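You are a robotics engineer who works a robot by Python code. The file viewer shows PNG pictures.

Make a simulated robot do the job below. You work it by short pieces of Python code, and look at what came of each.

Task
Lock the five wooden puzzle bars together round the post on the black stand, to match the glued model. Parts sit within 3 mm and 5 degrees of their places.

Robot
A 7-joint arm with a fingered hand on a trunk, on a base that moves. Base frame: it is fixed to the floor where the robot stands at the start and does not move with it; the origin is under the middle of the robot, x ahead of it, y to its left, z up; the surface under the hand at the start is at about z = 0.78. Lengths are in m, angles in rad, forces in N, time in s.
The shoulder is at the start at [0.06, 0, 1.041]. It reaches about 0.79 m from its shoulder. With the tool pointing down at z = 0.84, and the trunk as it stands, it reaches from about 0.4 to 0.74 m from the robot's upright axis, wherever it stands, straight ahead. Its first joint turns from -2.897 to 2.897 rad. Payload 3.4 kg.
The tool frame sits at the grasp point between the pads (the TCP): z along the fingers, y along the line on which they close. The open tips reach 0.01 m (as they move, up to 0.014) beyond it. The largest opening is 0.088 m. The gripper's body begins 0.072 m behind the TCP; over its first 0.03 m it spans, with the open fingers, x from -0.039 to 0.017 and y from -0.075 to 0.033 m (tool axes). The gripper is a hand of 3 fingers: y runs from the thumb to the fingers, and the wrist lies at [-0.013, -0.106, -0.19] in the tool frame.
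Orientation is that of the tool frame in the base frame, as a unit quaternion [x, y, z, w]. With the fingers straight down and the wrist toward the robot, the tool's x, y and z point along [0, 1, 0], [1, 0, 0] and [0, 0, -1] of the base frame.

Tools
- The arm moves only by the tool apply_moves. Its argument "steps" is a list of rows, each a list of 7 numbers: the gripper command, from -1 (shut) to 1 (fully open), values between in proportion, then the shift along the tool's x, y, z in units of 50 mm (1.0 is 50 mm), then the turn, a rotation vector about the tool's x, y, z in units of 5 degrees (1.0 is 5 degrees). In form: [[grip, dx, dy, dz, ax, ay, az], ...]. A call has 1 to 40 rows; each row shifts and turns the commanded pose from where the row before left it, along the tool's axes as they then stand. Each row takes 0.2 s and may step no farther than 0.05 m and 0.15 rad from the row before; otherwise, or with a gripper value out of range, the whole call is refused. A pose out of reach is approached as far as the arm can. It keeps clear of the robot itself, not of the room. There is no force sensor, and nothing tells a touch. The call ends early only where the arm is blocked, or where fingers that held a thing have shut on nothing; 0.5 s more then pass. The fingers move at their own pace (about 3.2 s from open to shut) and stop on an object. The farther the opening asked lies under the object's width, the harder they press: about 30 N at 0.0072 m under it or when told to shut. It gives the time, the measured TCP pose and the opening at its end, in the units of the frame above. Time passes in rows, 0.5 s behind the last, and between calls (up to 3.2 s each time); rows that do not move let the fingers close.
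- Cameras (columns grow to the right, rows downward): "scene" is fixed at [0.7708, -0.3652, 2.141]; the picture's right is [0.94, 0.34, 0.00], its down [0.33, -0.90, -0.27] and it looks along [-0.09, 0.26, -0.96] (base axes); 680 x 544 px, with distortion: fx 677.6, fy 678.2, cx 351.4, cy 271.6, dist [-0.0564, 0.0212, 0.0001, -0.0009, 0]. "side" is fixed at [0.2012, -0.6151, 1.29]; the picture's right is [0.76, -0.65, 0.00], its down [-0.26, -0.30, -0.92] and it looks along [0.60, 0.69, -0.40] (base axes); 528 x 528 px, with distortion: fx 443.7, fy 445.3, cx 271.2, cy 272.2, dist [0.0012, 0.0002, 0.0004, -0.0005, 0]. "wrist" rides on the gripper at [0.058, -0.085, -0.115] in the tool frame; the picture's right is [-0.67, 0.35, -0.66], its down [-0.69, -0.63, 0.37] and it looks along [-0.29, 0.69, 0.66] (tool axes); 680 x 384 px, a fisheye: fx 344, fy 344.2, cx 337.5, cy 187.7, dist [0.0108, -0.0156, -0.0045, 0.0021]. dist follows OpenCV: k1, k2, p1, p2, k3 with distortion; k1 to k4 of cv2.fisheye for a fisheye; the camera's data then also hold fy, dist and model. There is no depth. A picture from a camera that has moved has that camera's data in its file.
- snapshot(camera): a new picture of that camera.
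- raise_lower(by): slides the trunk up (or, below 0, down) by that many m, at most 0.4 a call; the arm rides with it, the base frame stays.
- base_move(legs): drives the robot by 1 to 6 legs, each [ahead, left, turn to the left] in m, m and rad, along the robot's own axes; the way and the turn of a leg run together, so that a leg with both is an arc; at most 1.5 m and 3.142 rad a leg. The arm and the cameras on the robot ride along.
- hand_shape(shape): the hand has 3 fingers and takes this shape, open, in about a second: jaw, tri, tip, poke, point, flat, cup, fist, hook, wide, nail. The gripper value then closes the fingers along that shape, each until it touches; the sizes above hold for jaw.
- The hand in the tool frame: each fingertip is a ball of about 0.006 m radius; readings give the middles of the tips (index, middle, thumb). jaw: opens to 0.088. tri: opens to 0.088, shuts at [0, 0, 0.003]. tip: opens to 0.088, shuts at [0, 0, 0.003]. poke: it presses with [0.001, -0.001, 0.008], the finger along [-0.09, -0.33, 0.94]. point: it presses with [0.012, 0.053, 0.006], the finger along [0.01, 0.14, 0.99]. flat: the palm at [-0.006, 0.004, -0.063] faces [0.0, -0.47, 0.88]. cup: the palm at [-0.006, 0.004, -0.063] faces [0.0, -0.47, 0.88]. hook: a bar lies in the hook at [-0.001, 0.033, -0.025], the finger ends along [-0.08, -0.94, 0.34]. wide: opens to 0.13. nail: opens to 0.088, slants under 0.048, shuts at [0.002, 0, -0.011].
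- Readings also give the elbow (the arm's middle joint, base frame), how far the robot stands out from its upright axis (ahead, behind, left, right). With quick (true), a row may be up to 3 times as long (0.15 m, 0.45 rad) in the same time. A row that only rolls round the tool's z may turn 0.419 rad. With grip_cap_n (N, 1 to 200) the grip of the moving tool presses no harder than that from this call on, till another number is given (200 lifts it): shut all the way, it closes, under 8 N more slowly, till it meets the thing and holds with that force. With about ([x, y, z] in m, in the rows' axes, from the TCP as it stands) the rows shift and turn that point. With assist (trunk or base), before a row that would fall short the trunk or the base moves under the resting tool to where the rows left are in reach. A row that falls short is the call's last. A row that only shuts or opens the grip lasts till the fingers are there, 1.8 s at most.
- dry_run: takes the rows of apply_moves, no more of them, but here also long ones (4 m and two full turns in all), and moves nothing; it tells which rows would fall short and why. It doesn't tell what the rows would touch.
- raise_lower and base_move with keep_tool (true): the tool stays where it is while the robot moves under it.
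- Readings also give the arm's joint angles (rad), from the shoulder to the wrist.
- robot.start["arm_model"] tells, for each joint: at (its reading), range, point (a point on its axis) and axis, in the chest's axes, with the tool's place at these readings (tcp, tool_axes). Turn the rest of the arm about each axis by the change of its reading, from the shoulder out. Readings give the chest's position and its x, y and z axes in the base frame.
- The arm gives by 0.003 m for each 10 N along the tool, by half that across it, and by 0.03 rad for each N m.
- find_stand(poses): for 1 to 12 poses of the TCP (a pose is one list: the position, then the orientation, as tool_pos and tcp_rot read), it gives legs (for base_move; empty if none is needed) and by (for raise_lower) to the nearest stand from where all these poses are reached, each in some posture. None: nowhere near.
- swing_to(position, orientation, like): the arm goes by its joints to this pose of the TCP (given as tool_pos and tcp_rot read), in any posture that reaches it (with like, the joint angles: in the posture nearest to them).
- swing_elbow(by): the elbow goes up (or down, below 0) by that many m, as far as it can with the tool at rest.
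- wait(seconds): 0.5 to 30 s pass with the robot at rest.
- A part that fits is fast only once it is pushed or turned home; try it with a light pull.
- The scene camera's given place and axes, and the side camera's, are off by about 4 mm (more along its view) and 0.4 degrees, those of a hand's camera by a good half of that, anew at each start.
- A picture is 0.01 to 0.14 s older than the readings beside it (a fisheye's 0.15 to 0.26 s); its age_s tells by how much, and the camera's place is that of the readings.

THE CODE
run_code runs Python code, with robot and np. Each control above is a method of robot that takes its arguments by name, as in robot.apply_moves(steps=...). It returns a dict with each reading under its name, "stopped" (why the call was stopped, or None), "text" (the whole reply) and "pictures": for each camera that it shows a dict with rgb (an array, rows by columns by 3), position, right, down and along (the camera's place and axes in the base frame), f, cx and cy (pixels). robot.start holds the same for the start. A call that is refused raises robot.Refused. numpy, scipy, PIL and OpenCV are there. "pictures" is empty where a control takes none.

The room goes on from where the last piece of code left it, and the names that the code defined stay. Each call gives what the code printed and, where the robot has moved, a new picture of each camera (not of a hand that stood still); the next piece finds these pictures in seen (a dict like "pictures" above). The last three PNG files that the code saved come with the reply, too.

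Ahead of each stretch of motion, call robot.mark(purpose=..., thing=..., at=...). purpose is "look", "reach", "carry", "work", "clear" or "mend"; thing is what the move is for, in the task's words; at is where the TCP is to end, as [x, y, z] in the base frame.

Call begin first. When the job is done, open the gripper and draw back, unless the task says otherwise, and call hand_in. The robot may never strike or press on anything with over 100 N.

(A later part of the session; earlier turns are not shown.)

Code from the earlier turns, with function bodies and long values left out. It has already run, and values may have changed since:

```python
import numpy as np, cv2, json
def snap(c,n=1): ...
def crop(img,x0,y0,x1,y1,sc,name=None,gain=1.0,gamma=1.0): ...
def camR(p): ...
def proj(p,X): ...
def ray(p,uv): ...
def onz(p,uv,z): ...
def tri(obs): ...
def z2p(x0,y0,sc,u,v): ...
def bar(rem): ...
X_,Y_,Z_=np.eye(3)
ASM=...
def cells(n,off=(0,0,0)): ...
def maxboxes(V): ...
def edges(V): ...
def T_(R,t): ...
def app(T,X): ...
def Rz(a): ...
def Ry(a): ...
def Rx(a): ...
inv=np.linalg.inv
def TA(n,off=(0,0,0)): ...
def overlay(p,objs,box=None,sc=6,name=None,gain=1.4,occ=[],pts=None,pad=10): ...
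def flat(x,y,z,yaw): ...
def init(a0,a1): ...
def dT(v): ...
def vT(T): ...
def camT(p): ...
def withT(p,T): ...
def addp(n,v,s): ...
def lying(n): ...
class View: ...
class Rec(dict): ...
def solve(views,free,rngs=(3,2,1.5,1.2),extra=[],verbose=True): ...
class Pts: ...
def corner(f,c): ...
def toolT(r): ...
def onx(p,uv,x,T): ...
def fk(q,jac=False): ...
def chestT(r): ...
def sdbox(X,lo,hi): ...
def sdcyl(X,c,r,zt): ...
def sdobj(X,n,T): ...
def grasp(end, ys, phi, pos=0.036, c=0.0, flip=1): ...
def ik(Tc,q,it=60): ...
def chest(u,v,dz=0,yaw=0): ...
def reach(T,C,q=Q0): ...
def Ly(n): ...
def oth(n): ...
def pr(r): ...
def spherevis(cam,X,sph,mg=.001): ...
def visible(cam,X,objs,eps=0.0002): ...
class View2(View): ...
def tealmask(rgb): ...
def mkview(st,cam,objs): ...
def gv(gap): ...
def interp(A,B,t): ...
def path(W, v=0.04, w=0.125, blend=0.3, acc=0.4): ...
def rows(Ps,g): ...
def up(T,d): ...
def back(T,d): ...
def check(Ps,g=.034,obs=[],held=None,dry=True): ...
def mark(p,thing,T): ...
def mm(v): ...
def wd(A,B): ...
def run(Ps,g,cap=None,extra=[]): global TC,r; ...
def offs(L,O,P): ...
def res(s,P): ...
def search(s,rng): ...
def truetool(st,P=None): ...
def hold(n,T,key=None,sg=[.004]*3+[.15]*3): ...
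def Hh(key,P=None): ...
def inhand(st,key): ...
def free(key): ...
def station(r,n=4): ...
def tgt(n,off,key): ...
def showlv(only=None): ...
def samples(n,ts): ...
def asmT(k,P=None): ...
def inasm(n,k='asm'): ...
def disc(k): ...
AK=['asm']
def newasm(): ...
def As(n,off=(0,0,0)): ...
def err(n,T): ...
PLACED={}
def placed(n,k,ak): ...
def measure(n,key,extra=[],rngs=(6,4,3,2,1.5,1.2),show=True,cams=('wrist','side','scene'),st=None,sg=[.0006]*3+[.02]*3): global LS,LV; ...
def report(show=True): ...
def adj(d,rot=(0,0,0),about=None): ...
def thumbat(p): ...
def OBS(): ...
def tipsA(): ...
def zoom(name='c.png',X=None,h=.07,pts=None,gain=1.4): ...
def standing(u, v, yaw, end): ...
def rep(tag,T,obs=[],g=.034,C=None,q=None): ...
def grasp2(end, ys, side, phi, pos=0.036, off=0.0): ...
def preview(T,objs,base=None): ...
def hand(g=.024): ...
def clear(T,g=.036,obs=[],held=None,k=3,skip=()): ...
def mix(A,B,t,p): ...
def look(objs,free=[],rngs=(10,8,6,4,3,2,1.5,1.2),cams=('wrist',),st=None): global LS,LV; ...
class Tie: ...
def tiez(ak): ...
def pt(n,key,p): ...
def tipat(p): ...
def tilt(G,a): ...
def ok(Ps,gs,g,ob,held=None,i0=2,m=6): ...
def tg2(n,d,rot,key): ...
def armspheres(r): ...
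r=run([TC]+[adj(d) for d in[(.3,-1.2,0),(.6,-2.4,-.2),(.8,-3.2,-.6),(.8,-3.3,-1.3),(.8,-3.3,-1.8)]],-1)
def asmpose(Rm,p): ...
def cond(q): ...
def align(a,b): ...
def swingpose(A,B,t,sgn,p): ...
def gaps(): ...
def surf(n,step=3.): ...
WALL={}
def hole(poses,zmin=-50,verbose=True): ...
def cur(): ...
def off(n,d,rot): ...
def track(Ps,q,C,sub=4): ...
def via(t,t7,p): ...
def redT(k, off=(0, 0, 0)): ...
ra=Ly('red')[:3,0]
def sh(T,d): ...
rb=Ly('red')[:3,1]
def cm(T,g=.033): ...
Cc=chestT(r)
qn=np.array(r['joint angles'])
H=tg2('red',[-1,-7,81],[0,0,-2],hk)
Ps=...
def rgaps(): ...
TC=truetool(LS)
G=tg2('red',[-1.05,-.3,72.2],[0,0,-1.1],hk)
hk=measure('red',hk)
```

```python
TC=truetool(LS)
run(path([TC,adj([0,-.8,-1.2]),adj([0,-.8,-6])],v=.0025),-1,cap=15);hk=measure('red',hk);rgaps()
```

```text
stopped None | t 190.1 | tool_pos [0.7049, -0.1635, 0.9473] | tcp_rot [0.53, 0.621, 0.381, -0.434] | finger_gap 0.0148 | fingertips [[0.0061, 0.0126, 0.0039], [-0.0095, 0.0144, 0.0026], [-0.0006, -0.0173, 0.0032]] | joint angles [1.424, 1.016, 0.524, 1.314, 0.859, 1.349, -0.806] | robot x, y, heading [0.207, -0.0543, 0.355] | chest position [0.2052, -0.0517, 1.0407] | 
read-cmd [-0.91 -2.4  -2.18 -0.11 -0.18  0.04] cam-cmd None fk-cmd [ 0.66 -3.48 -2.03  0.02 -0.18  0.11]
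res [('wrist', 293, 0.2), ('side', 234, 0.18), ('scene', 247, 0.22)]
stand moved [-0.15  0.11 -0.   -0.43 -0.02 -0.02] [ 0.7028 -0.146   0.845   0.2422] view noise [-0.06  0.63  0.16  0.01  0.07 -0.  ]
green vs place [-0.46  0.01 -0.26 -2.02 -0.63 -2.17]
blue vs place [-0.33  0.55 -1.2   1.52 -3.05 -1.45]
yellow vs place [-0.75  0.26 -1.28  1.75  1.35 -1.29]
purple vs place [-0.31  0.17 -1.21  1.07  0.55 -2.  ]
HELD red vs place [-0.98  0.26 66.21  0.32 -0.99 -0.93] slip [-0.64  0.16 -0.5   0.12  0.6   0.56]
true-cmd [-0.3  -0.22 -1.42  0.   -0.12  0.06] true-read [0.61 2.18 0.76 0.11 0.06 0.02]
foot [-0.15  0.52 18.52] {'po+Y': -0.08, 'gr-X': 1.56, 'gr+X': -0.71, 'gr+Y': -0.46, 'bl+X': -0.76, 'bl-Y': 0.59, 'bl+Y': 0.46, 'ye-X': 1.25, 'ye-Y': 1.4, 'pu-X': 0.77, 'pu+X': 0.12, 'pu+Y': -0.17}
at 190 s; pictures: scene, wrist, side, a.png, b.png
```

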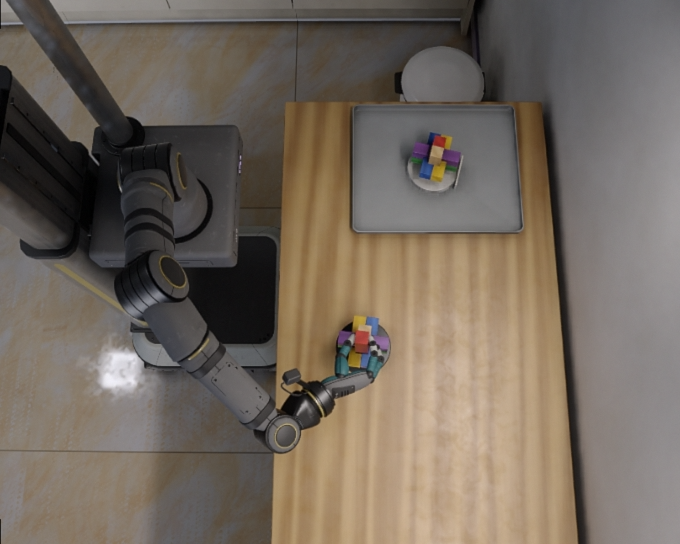

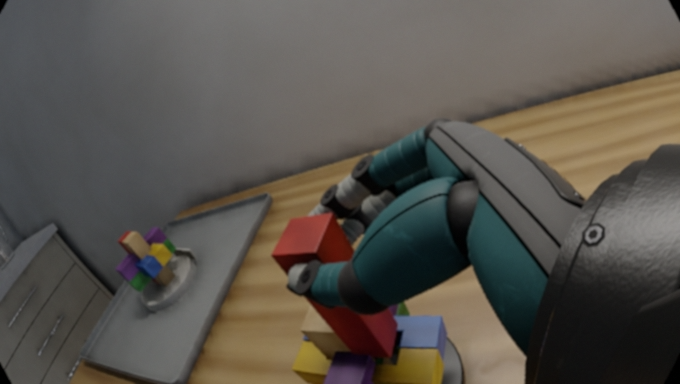

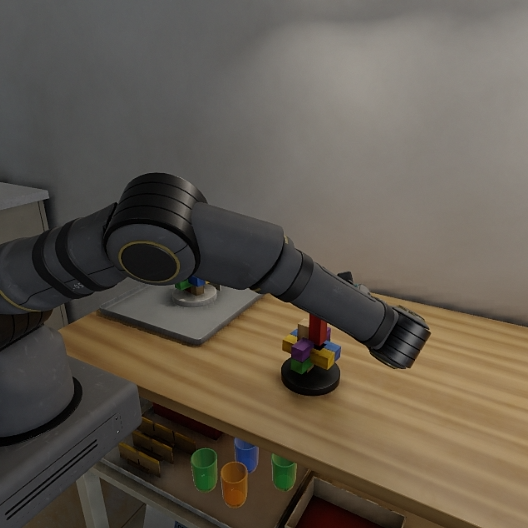

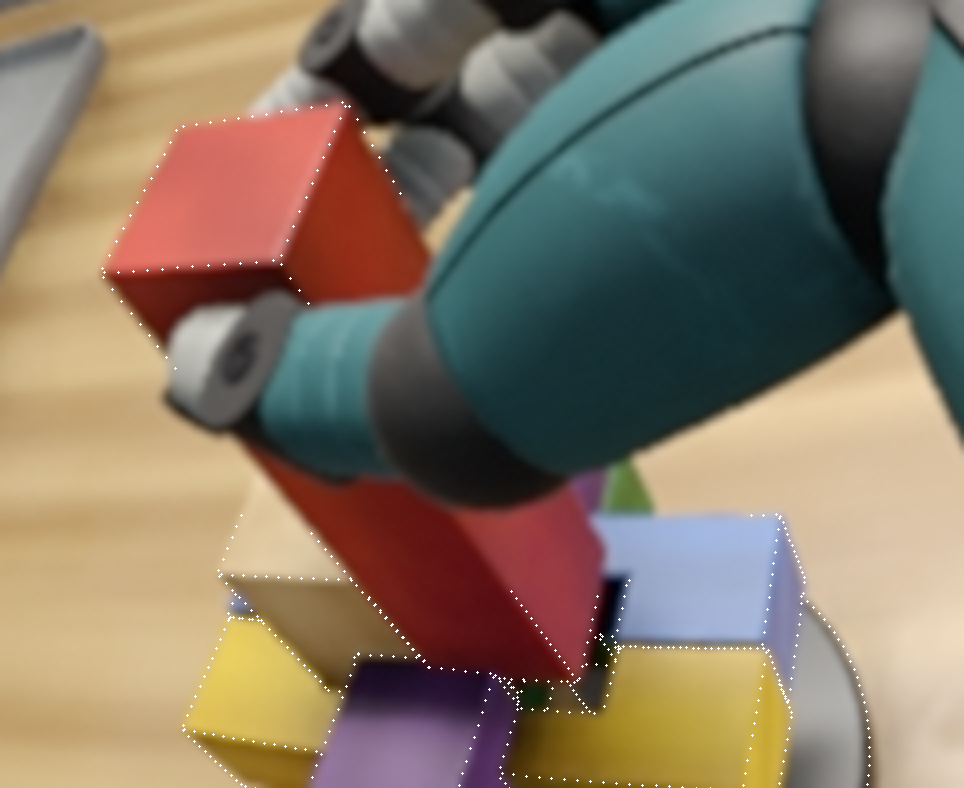

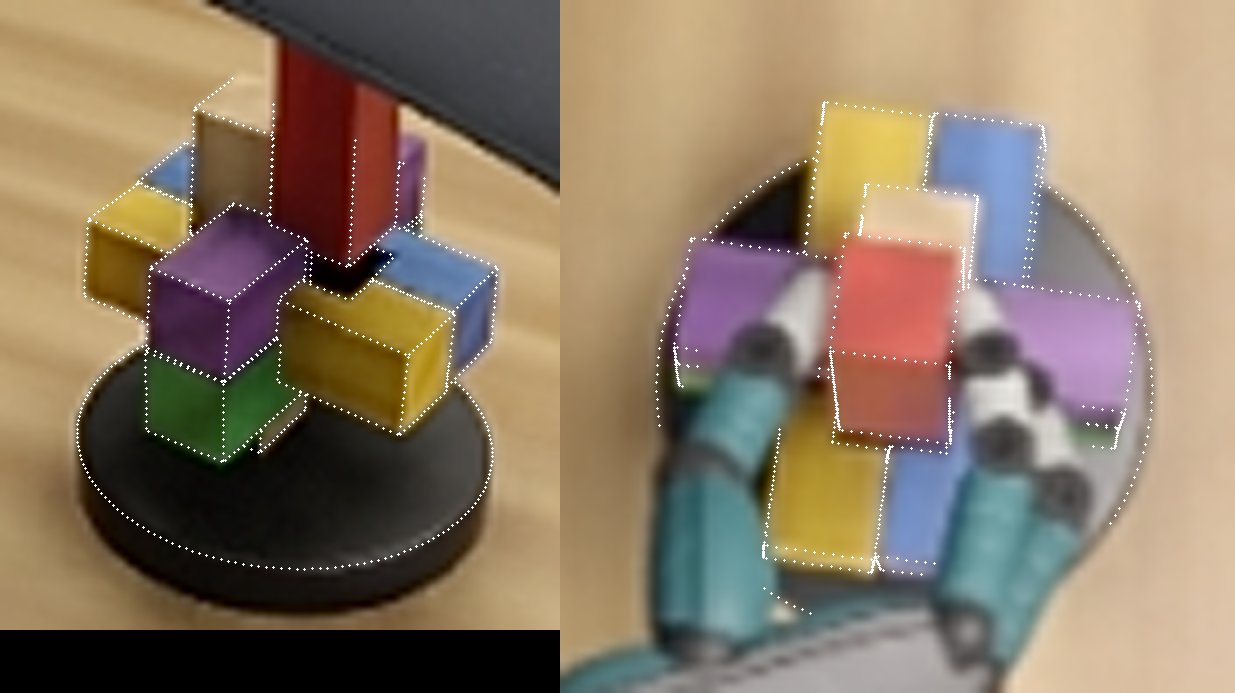

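```python
TC=truetool(LS);G=tg2('red',[-.95,.25,60.8],[.1,-.1,-1.2],hk)
run(path([TC,G],v=.003),-1,cap=15);hk=measure('red',hk);rgaps()
```

```text
stopped None | t 191.0 | tool_pos [0.706, -0.1631, 0.9421] | tcp_rot [0.535, 0.616, 0.378, -0.436] | finger_gap 0.0148 | fingertips [[0.0061, 0.0126, 0.0039], [-0.0095, 0.0144, 0.0026], [-0.0006, -0.0173, 0.0032]] | joint angles [1.421, 1.016, 0.518, 1.318, 0.857, 1.337, -0.801] | robot x, y, heading [0.207, -0.0544, 0.355] | chest position [0.2052, -0.0517, 1.0407] | 
read-cmd [-0.05 -2.05 -0.56  0.18 -0.08 -0.18] cam-cmd None fk-cmd [ 0.95 -3.85  0.82  0.09 -0.13 -0.15]
res [('wrist', 291, 0.22), ('side', 236, 0.19), ('scene', 256, 0.26)]
stand moved [ 0.05 -0.04 -0.01 -0.36 -0.01 -0.01] [ 0.7028 -0.146   0.845   0.2359] view noise [ 1.18  0.24  1.16  0.07  0.07 -0.01]
green vs place [-0.33 -0.03 -0.26 -2.41 -0.91 -1.99]
blue vs place [-0.18  0.6  -1.34  1.35 -1.55 -0.67]
yellow vs place [-0.79  0.16 -1.37  1.92  1.11 -1.3 ]
purple vs place [-0.36  0.37 -1.27  0.9   0.56 -1.49]
HELD red vs place [-0.27  0.56 62.8   0.35 -0.19 -0.8 ] slip [ 0.33  0.32 -0.46 -0.17  0.15 -0.04]
true-cmd [ 0.31 -0.21  2.32  0.14 -0.08 -0.14] true-read [ 0.35  1.84  2.88 -0.05  0.    0.04]
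foot [-0.11  0.85 15.1 ] {'po+Y': -0.36, 'gr-X': 1.17, 'gr+X': -0.11, 'gr+Y': -0.84, 'bl+X': 0.03, 'bl-Y': 0.95, 'bl+Y': 0.17, 'ye-X': 1.22, 'ye-Y': 1.81, 'pu-X': 0.86, 'pu+X': 0.15, 'pu+Y': -0.17}
at 191 s; pictures: scene, wrist, side, a.png, b.png
```

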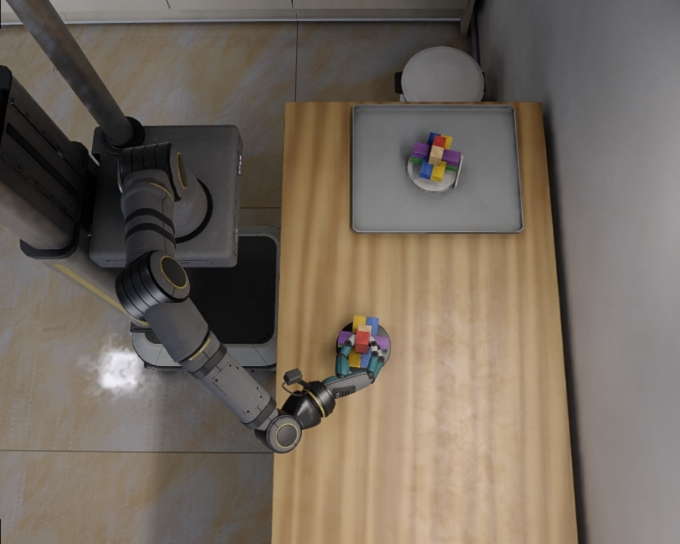

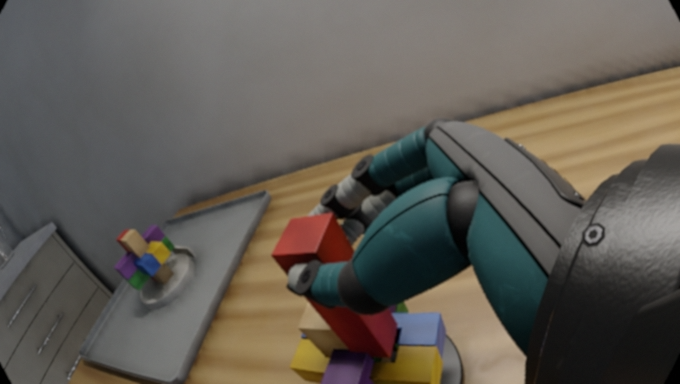

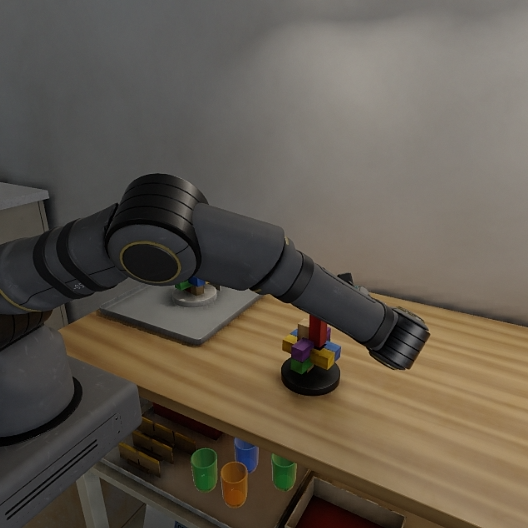

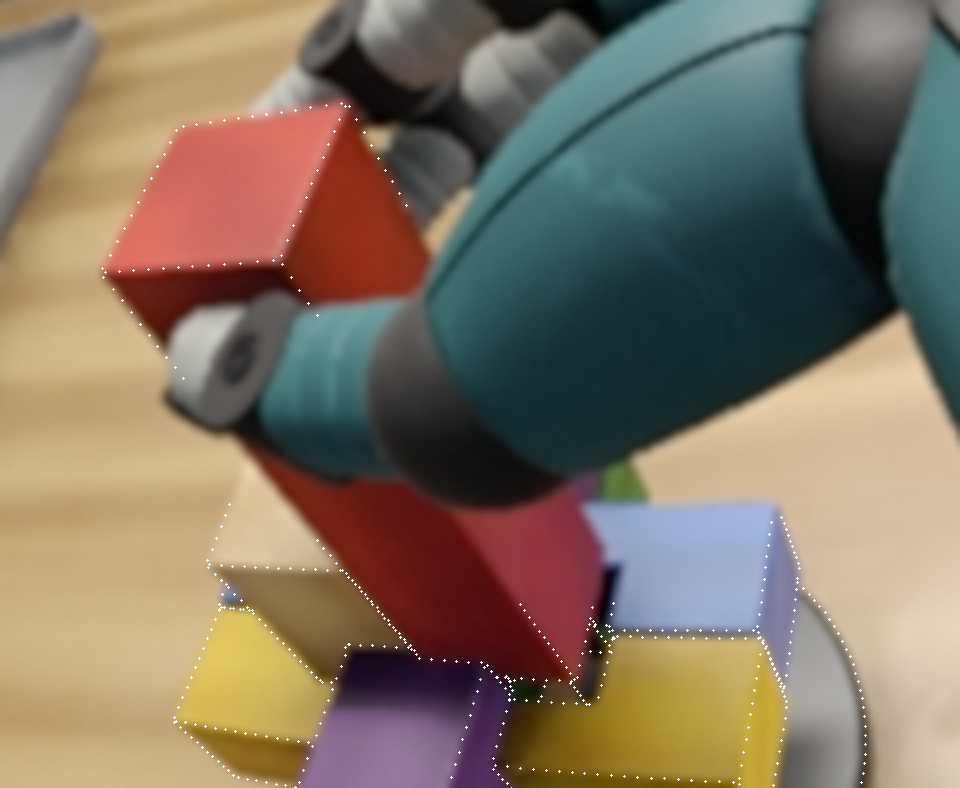

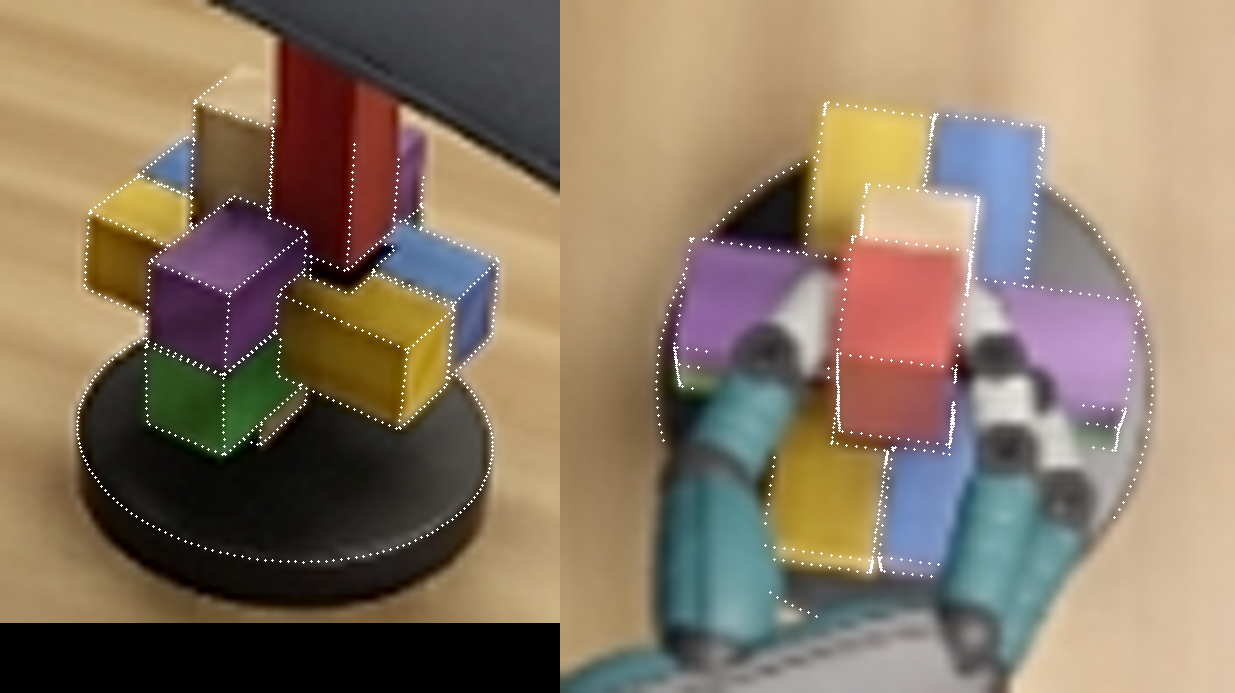

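```python
TC=truetool(LS)
run(path([TC,adj([-.5,-.45,-2]),adj([-.5,-.45,-8])],v=.0025),-1,cap=15);hk=measure('red',hk);rgaps()
```

```text
stopped None | t 192.4 | tool_pos [0.7068, -0.1638, 0.9341] | tcp_rot [0.536, 0.616, 0.379, -0.436] | finger_gap 0.0154 | fingertips [[0.005, 0.0132, 0.004], [-0.0095, 0.0144, 0.0026], [0.0004, -0.0168, 0.0031]] | joint angles [1.417, 1.038, 0.513, 1.312, 0.855, 1.33, -0.815] | robot x, y, heading [0.207, -0.0544, 0.355] | chest position [0.2052, -0.0517, 1.0407] | 
read-cmd [ 0.83 -1.98 -2.88  0.07 -0.02 -0.16] cam-cmd None fk-cmd [ 1.38 -3.   -2.9  -0.   -0.03 -0.11]
res [('wrist', 285, 0.2), ('side', 212, 0.18), ('scene', 247, 0.29)]
stand moved [-0.18 -0.06 -0.   -0.51 -0.02 -0.02] [ 0.7027 -0.1461  0.845   0.2269] view noise [0.93 1.73 0.33 0.01 0.12 0.04]
green vs place [-0.11 -0.1  -0.25 -2.59 -0.75 -2.27]
blue vs place [-0.08  0.47 -1.64  1.13 -0.76 -0.93]
yellow vs place [-0.86  0.19 -1.3   1.64  0.99 -1.42]
purple vs place [-0.5   0.34 -1.53  1.01  0.53 -1.71]
HELD red vs place [-0.43  0.14 53.56  0.25  0.57 -1.48] slip [-0.33 -0.39  0.45  1.03 -0.07 -0.68]
true-cmd [ 0.33  0.61 -1.56 -0.07  0.05 -0.17] true-read [-0.5   2.59  1.31 -0.13  0.07 -0.01]
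foot [-0.9   0.36  5.86] {'po+Y': 0.04, 'gr-X': 0.17, 'gr+X': 1.1, 'gr+Y': -0.22, 'bl+X': 0.91, 'bl-Y': 0.34, 'bl+Y': 0.7, 'ye-X': 0.66, 'ye-Y': 1.3, 'pu-X': 0.56, 'pu+X': 0.59, 'pu+Y': 0.4}
at 192 s; pictures: scene, wrist, side, a.png, b.png
```

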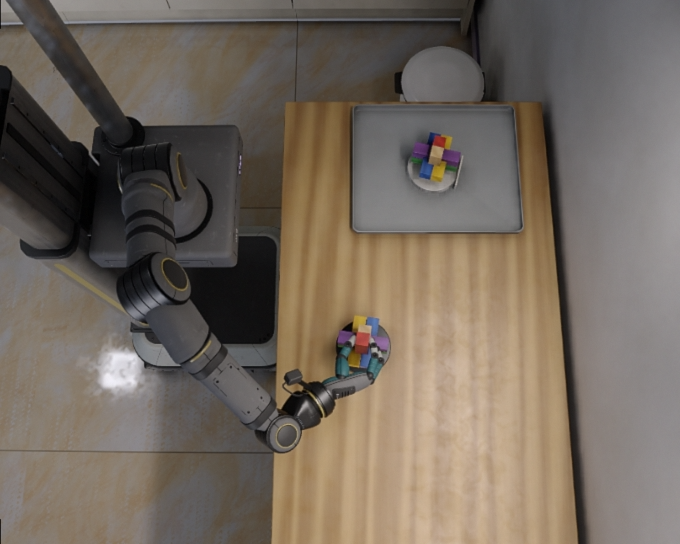

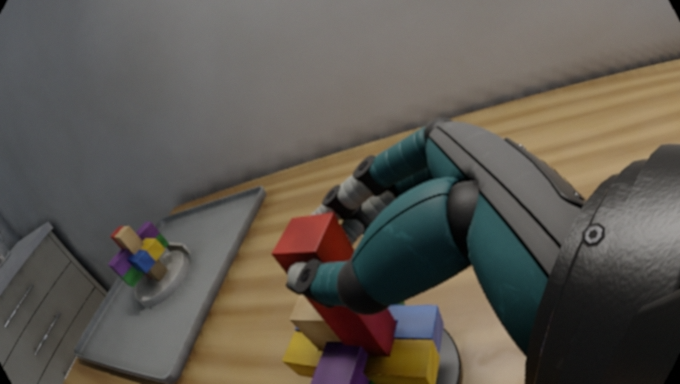

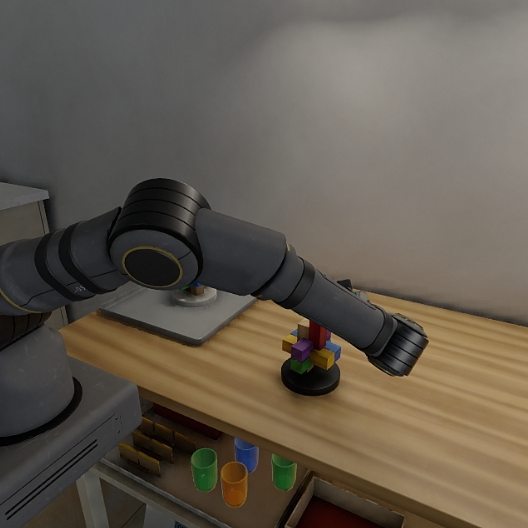

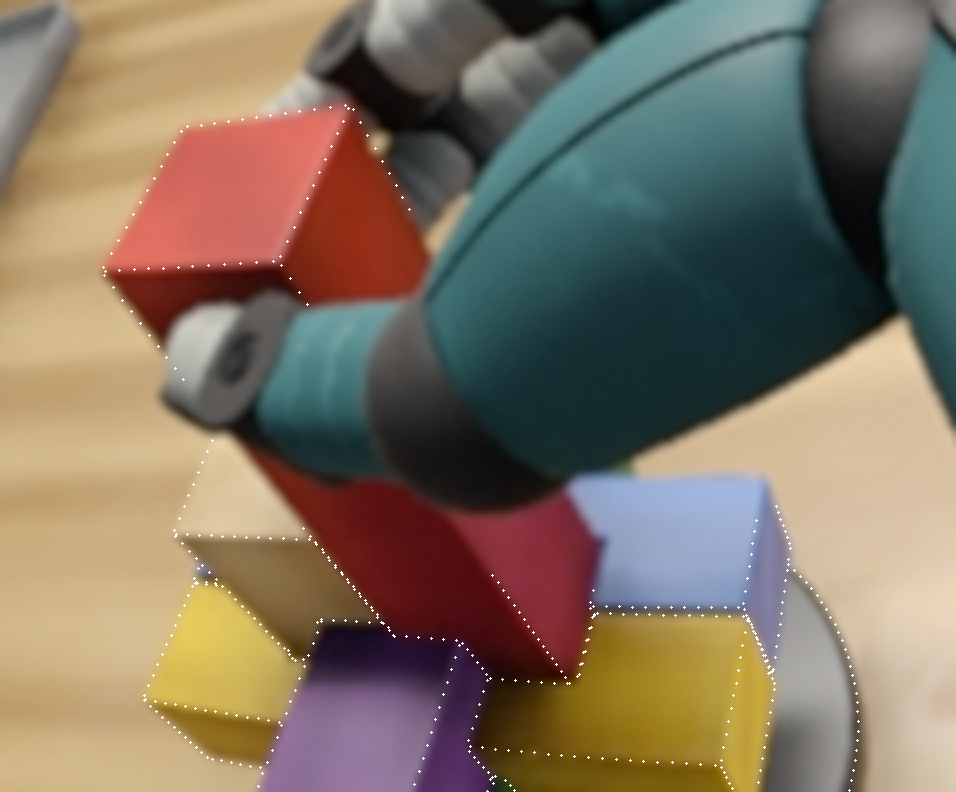

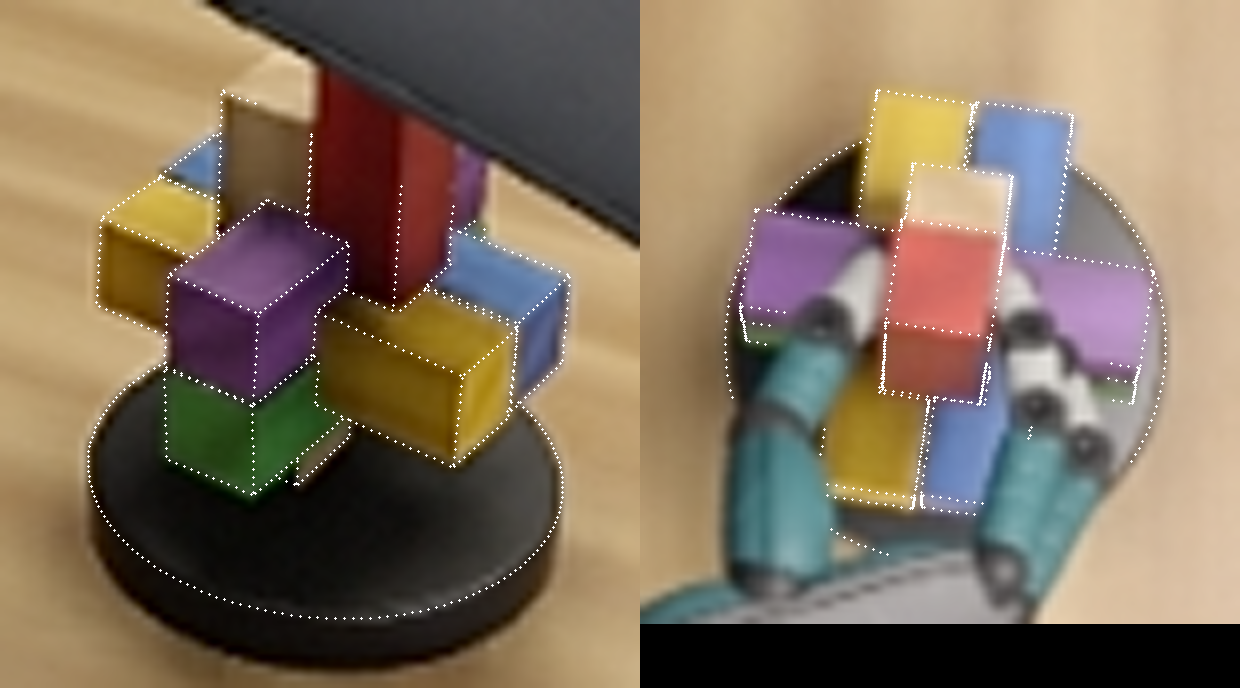

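```python
def foot(): return app(inv(asmT(AK[-1]))@truetool(LS)@Hh(hk),[.0477,0,0])*1000+[0,12,0]
TC=truetool(LS)
run(path([TC,adj([.2,-.4,-3]),adj([.2,-.6,-11])],v=.003),-1,cap=15);hk=measure('red',hk,show=False);rgaps()
f=foot()
if f[2]<-3:
    TC=truetool(LS);dx,dy=np.clip([-.85-f[0],-.3-f[1]],-.7,.7)
    run(path([TC,adj([dx,dy,-3]),adj([dx,dy,-17.5-f[2]])],v=.003),-1,cap=15);hk=measure('red',hk,show=False);rgaps()
showlv()
```

```text
stopped None | t 193.9 | tool_pos [0.707, -0.1641, 0.9215] | tcp_rot [0.536, 0.616, 0.379, -0.436] | finger_gap 0.0147 | fingertips [[0.005, 0.0132, 0.004], [-0.0095, 0.0144, 0.0026], [0.0002, -0.0177, 0.0035]] | joint angles [1.412, 1.065, 0.506, 1.3, 0.85, 1.326, -0.831] | robot x, y, heading [0.207, -0.0544, 0.355] | chest position [0.2052, -0.0517, 1.0407] | 
read-cmd [ 0.36 -2.35 -2.91  0.13 -0.07  0.01] cam-cmd None fk-cmd [ 0.61 -3.72 -1.28  0.01 -0.1   0.09]
res [('wrist', 251, 0.17), ('side', 190, 0.18), ('scene', 247, 0.26)]
stand moved [ 0.06  0.05 -0.    0.33 -0.01 -0.01] [ 0.7027 -0.146   0.845   0.2327] view noise [ 2.25  0.45 -0.53 -0.    0.04  0.03]
green vs place [-0.21 -0.12 -0.25 -2.64 -0.64 -2.46]
blue vs place [-0.49  0.27 -1.84  1.27 -1.05 -1.72]
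yellow vs place [-0.68  0.45 -1.33  1.44  0.84 -1.62]
purple vs place [-0.36  0.43 -1.58  1.07  0.56 -1.89]
HELD red vs place [-0.26 -0.22 43.17  1.3   0.44 -1.65] slip [ 0.33  0.04 -0.77 -0.04  1.02  0.09]
true-cmd [ 0.18 -0.51  0.94  0.05 -0.01  0.14] true-read [-0.19  1.84  3.85 -0.09  0.06  0.13]
foot [-0.61  0.87 -4.52] {'po+Y': 0.05, 'gr-X': 0.66, 'gr+X': 0.57, 'gr+Y': -0.93, 'bl+X': 0.04, 'bl-Y': 0.78, 'bl+Y': 0.41, 'ye-X': 0.92, 'ye-Y': 1.31, 'pu-X': 0.78, 'pu+X': 0.36, 'pu+Y': 0.48}
stopped None | t 195.5 | tool_pos [0.7058, -0.1644, 0.9095] | tcp_rot [0.536, 0.616, 0.379, -0.436] | finger_gap 0.0147 | fingertips [[0.005, 0.0132, 0.004], [-0.0095, 0.0144, 0.0026], [0.0002, -0.0177, 0.0035]] | joint angles [1.408, 1.1, 0.499, 1.285, 0.845, 1.321, -0.848] | robot x, y, heading [0.207, -0.0544, 0.355] | chest position [0.2053, -0.0517, 1.0407] | 
read-cmd [-0.95 -1.41 -2.87  0.09 -0.06 -0.13] cam-cmd None fk-cmd [ 0.27 -3.34 -2.76  0.11 -0.01 -0.16]
res [('wrist', 269, 0.16), ('side', 145, 0.14), ('scene', 244, 0.22)]
stand moved [-0.01 -0.11 -0.    0.02 -0.01 -0.02] [ 0.7027 -0.1461  0.845   0.233 ] view noise [ 1.76 -0.07  1.24 -0.03  0.1   0.09]
green vs place [-0.22 -0.14 -0.27 -2.24 -0.6  -2.55]
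blue vs place [-0.66 -0.05 -1.91  1.3  -1.16 -2.24]
yellow vs place [-0.53  0.51 -1.23  1.15  0.46 -1.88]
purple vs place [-0.24  0.51 -1.79  1.14  0.6  -1.95]
HELD red vs place [-1.3  -0.22 29.08  1.28  0.43 -1.75] slip [-0.13 -0.25  0.2  -0.04 -0.01  0.02]
true-cmd [-0.75  0.65 -1.23 -0.01  0.   -0.12] true-read [ 0.2   2.05  1.64 -0.1   0.06  0.  ]
foot [ -1.64   0.86 -18.61] {'po+Y': 0.38, 'gr-X': -0.27, 'gr+X': 1.46, 'gr+Y': -0.56, 'bl+X': 0.57, 'bl-Y': 0.65, 'bl+Y': 0.45, 'ye-X': -0.03, 'ye-Y': 0.87, 'pu-X': -0.25, 'pu+X': 1.4, 'pu+Y': 0.91}
at 195 s; pictures: scene, wrist, side, a.png, b.png
```

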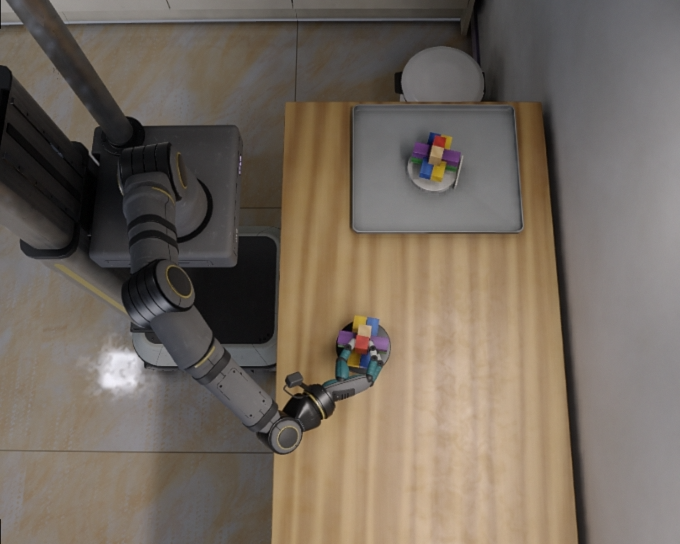

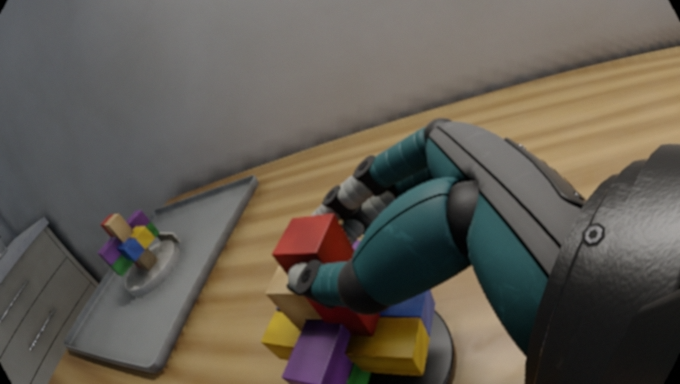

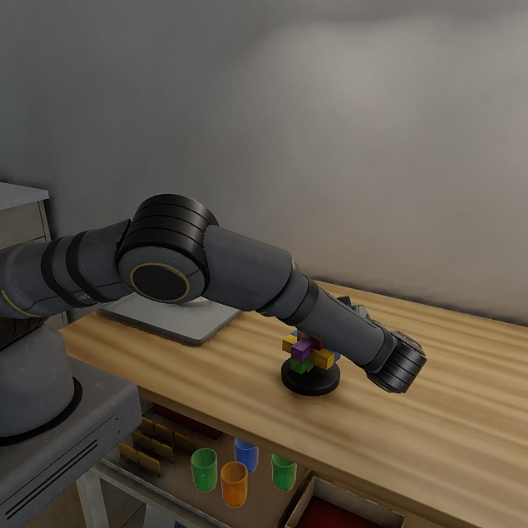

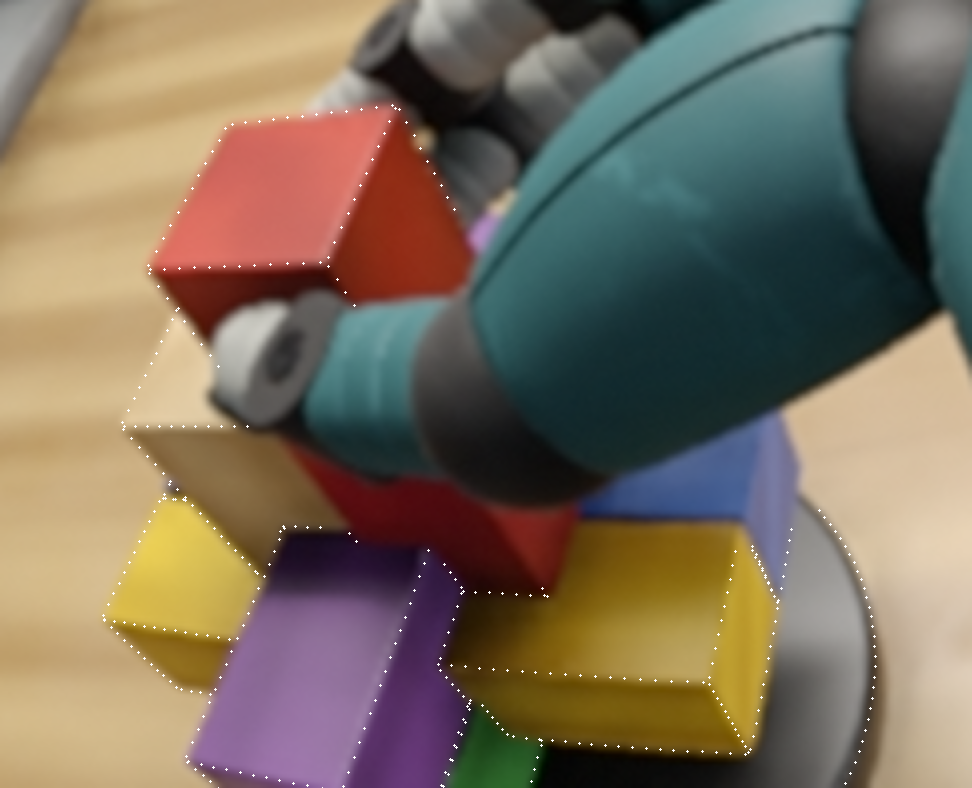

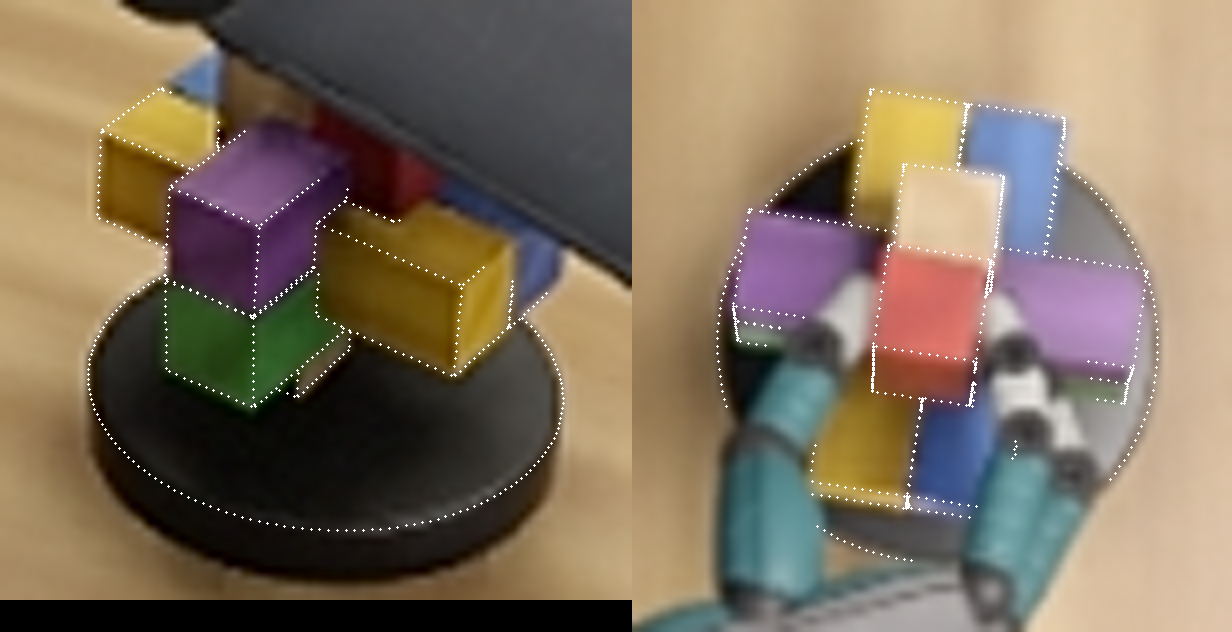

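```python
TC=truetool(LS);c0=app(asmT(AK[-1]),[0,-.012,.015])
run(path([TC,adj([.4,0,-3],[-1.1,0,0],c0),adj([.5,0,-11],[-1.2,0,0],c0)],v=.003),-1,cap=15);hk=measure('red',hk,show=False);rgaps()
f=foot()
if f[2]<-27:
    TC=truetool(LS);e=err('red',TC@Hh(hk));dx,dy=np.clip([-.8-e[0],0-e[1]],-.5,.5)
    run(path([TC,adj([dx,dy,1.2-e[2]])],v=.004),-1,cap=15);hk=measure('red',hk,show=False);rgaps()
showlv();print(tipsA())
```

```text
stopped None | t 197.2 | tool_pos [0.7079, -0.1635, 0.8999] | tcp_rot [0.539, 0.62, 0.374, -0.431] | finger_gap 0.0146 | fingertips [[0.005, 0.0132, 0.004], [-0.0095, 0.0144, 0.0026], [0.0002, -0.0177, 0.0035]] | joint angles [1.4, 1.114, 0.492, 1.283, 0.838, 1.304, -0.867] | robot x, y, heading [0.207, -0.0544, 0.355] | chest position [0.2052, -0.0517, 1.0407] | 
read-cmd [ 1.65 -2.31 -0.32  0.28  0.1   0.06] cam-cmd None fk-cmd [ 1.27 -3.9  -1.01  0.3   0.25 -0.01]
res [('wrist', 276, 0.14), ('side', 131, 0.17), ('scene', 235, 0.2)]
stand moved [ 0.02  0.09 -0.    0.02 -0.01 -0.02] [ 0.7027 -0.146   0.845   0.2333] view noise [ 0.04  0.82  0.67 -0.03  0.06  0.04]
green vs place [-0.25 -0.12 -0.3  -1.9  -0.67 -2.71]
blue vs place [-0.81 -0.31 -2.04  1.28 -1.25 -2.6 ]
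yellow vs place [-0.62  0.45 -1.23  1.03  0.56 -1.93]
purple vs place [-0.17  0.51 -1.98  1.39  0.91 -2.05]
HELD red vs place [-1.48 -0.48 18.3   0.62  1.4  -1.98] slip [-0.39 -0.91  0.18  0.15  0.22 -0.72]
true-cmd [ 0.55 -0.4  -0.21  0.23  0.34 -0.06] true-read [-1.11  1.91  0.12 -0.05  0.23 -0.12]
foot [ -2.64   0.06 -29.39] {'po+Y': 0.77, 'gr-X': -0.63, 'gr+X': 1.98, 'gr+Y': 0.39, 'bl+X': 0.54, 'bl-Y': 0.19, 'bl+Y': 0.85, 'ye-X': -0.2, 'ye-Y': 0.32, 'pu-X': -0.39, 'pu+X': 1.55, 'pu+Y': 1.36}
stopped None | t 198.7 | tool_pos [0.7071, -0.1636, 0.8826] | tcp_rot [0.54, 0.622, 0.372, -0.428] | finger_gap 0.0146 | fingertips [[0.005, 0.0132, 0.004], [-0.0101, 0.0135, 0.0032], [-0.0013, -0.0168, 0.0032]] | joint angles [1.393, 1.152, 0.485, 1.269, 0.831, 1.292, -0.895] | robot x, y, heading [0.207, -0.0544, 0.355] | chest position [0.2052, -0.0517, 1.0407] | 
read-cmd [-0.07 -2.59 -0.32 -0.42 -0.38  0.15] cam-cmd None fk-cmd [ 0.07 -3.   -0.21 -0.27 -0.29  0.13]
res [('wrist', 299, 0.16), ('side', 88, 0.29), ('scene', 255, 0.22)]
stand moved [ 0.21  0.26 -0.    0.72  0.02 -0.01] [ 0.7029 -0.1458  0.845   0.2459] view noise [ 3.11  0.76 -1.51 -0.05 -0.08  0.01]
green vs place [-0.58 -0.45 -0.54 -2.26 -1.25 -2.78]
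blue vs place [-0.62 -0.39 -2.09  1.1  -1.33 -2.55]
yellow vs place [-0.99 -0.36 -1.17  1.54  0.54 -1.95]
purple vs place [-0.3   0.23 -2.07  1.54  0.89 -2.24]
HELD red vs place [ 0.44 -0.01  2.47  0.29 -0.26 -2.37] slip [ 1.37  2.35 -1.28 -0.3   0.38  1.61]
true-cmd [-0.4  -0.7   2.73 -0.63 -0.17  0.05] true-read [-0.32  1.9   3.05 -0.21  0.21 -0.1 ]
foot [  0.65   0.22 -45.23] {'po+Y': 0.21, 'gr-X': 2.32, 'gr+X': -1.05, 'gr+Y': -0.18, 'bl+X': -1.26, 'bl-Y': 0.65, 'bl+Y': 0.46, 'ye-X': 2.17, 'ye-Y': 1.63, 'pu-X': 1.53, 'pu+X': -0.42, 'pu+Y': 0.56}
[[ 13.6 -12.3  43.8]
 [ 13.2 -18.5  30. ]
 [-16.6 -12.1  38.3]]
at 199 s; pictures: scene, wrist, side, a.png, b.png
```

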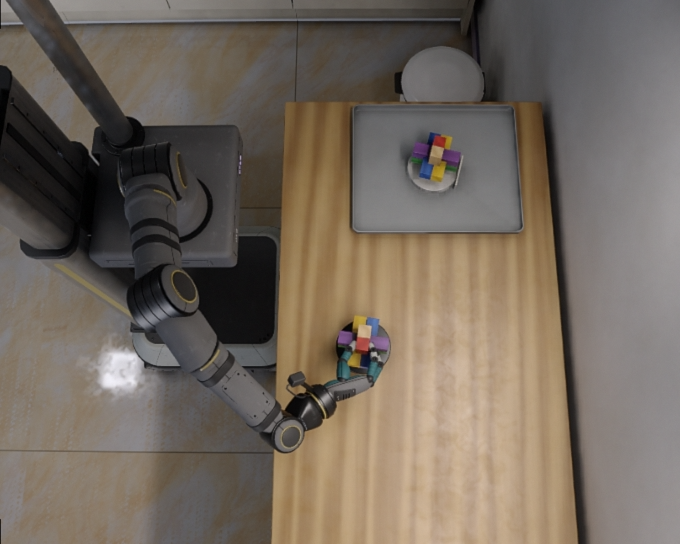

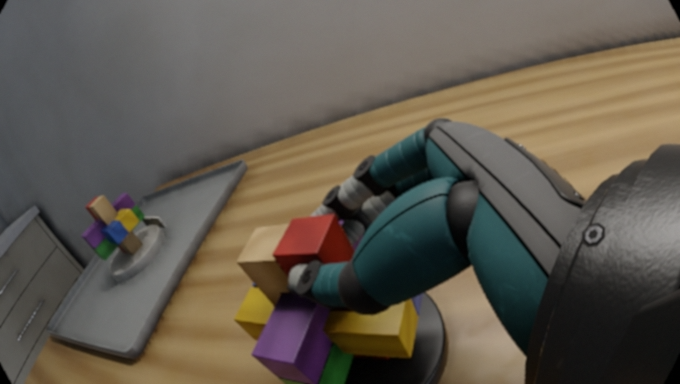

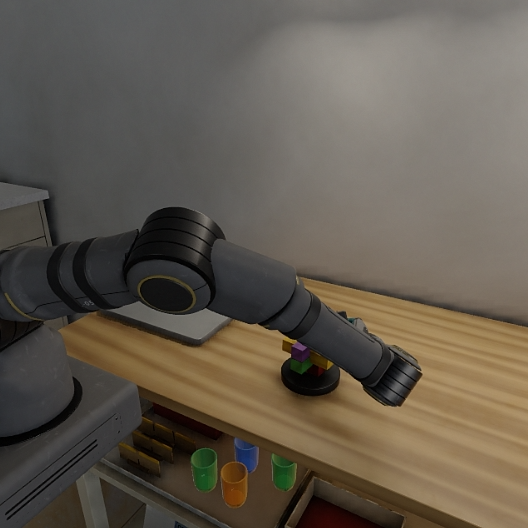

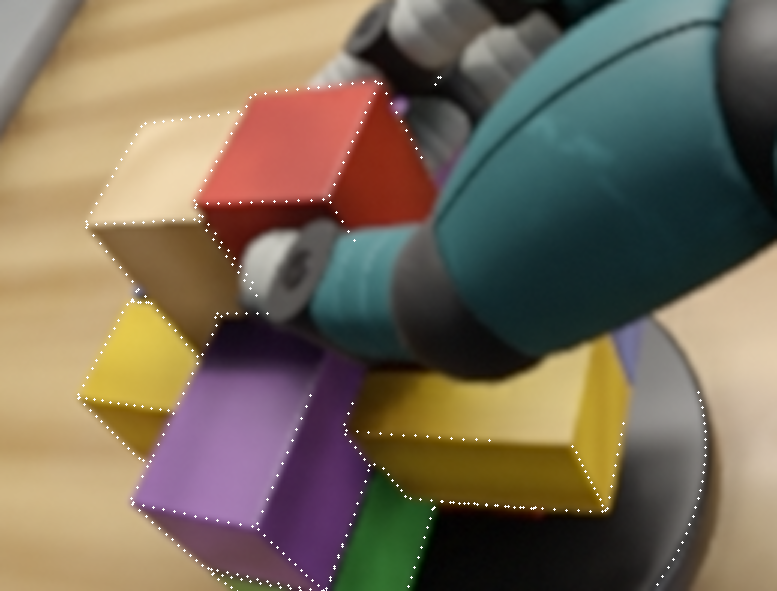

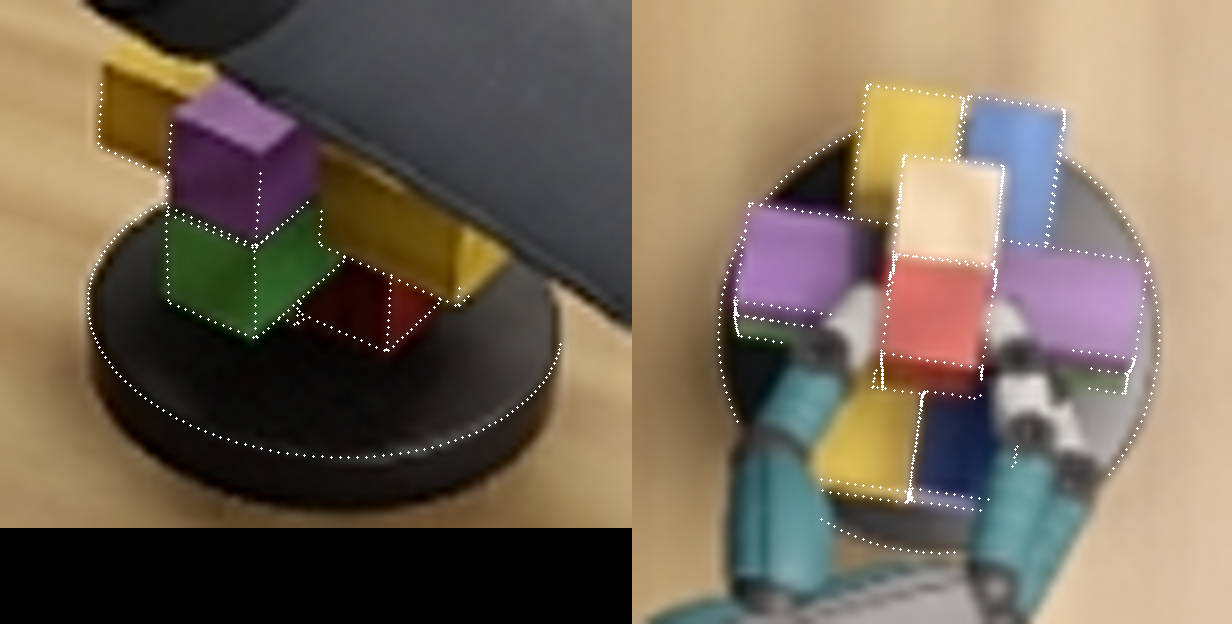

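```python
TC=truetool(LS);c0=app(asmT(AK[-1]),[0,-.012,.015]);G=adj([0,0,-2.2],[0,0,2.0],c0);mark('work','red bar',G)
run(path([TC,G],v=.002,w=.03),-1,cap=15);hk=measure('red',hk,show=False);print(tipsA())
TC=truetool(LS);mark('clear','red bar',TC)
PLACED['red']=hold('red',off('red',[-.5,0,-.2],[0,0,-1]))
run([TC,TC],gv(.036));measure(None,None,sg=[.001]*3+[.03]*3);print(tipsA())
```

```text
stopped None | t 199.6 | tool_pos [0.7084, -0.1624, 0.8804] | tcp_rot [0.527, 0.632, 0.365, -0.436] | finger_gap 0.0146 | fingertips [[0.005, 0.0132, 0.004], [-0.0101, 0.0135, 0.0032], [-0.0003, -0.0171, 0.0028]] | joint angles [1.368, 1.183, 0.478, 1.206, 0.808, 1.335, -0.88] | robot x, y, heading [0.207, -0.0543, 0.355] | chest position [0.205, -0.0516, 1.0408] | 
read-cmd [ 1.48 -0.73 -3.05  0.43 -0.24  0.33] cam-cmd None fk-cmd [ 1.39 -2.22 -2.11  0.36 -0.25  0.29]
res [('wrist', 313, 0.15), ('side', 90, 0.21), ('scene', 236, 0.22)]
stand moved [-0.03 -0.11  0.    0.27  0.01 -0.01] [ 0.7029 -0.1459  0.845   0.2507] view noise [ 1.18  0.6   0.41 -0.03 -0.02  0.05]
green vs place [-0.54 -0.16 -0.4   0.13 -1.43 -2.64]
blue vs place [-1.04 -0.19 -2.06  1.01 -1.53 -2.88]
yellow vs place [-0.7   0.   -0.81  0.89  0.34 -1.54]
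purple vs place [ 0.04  0.43 -1.71  0.82  0.6  -0.91]
HELD red vs place [ 0.89  1.6   0.39  2.79 -2.09 -3.32] slip [-1.95 -0.2  -0.67  2.81  2.18  1.76]
true-cmd [ 0.44  0.78 -1.85  0.31 -0.01  0.13] true-read [-1.04  1.52  1.2  -0.12  0.23 -0.2 ]
[[ 14.2 -11.1  39.8]
 [ 14.  -17.2  26. ]
 [-16.3 -11.9  35.3]]
stopped None | t 201.0 | tool_pos [0.7067, -0.1618, 0.8794] | tcp_rot [0.528, 0.632, 0.364, -0.436] | finger_gap 0.0361 | fingertips [[0.0049, 0.0233, 0.0036], [-0.0101, 0.0252, 0.0035], [0.0005, -0.0246, 0.0018]] | joint angles [1.37, 1.183, 0.478, 1.211, 0.808, 1.333, -0.881] | robot x, y, heading [0.207, -0.0544, 0.355] | chest position [0.2052, -0.0517, 1.0407] | 
read-cmd [-0.66 -0.92 -2.2  -0.01 -0.13  0.18] cam-cmd None fk-cmd [ 0.28 -2.76 -1.42  0.14 -0.09  0.1 ]
res [('wrist', 323, 0.2), ('side', 94, 0.22), ('scene', 269, 0.2)]
stand moved [ 0.15  0.3  -0.    0.28  0.03 -0.01] [ 0.7031 -0.1456  0.845   0.2555] view noise [ 0.66  0.05 -1.18 -0.04 -0.14  0.04]
green vs place [-0.96 -0.19 -0.27 -0.72 -1.86 -2.28]
blue vs place [-0.82 -0.34 -1.92  1.58 -1.73 -2.14]
yellow vs place [-1.1  -0.79 -0.75  1.2   0.29 -1.64]
purple vs place [-0.57  0.61 -1.37  0.69  0.5  -0.54]
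red vs place [ 0.73  0.43  0.47  1.35 -1.95 -1.58]
true-cmd [-1.4  -0.94  0.04 -0.16 -0.15 -0.03] true-read [-0.74 -0.02  2.24 -0.15 -0.02 -0.21]
[[ 22.3 -13.2  39.9]
 [ 23.8 -18.8  25.9]
 [-25.7 -12.6  36.5]]
at 201 s; pictures: scene, wrist, side, a.png, b.png
```

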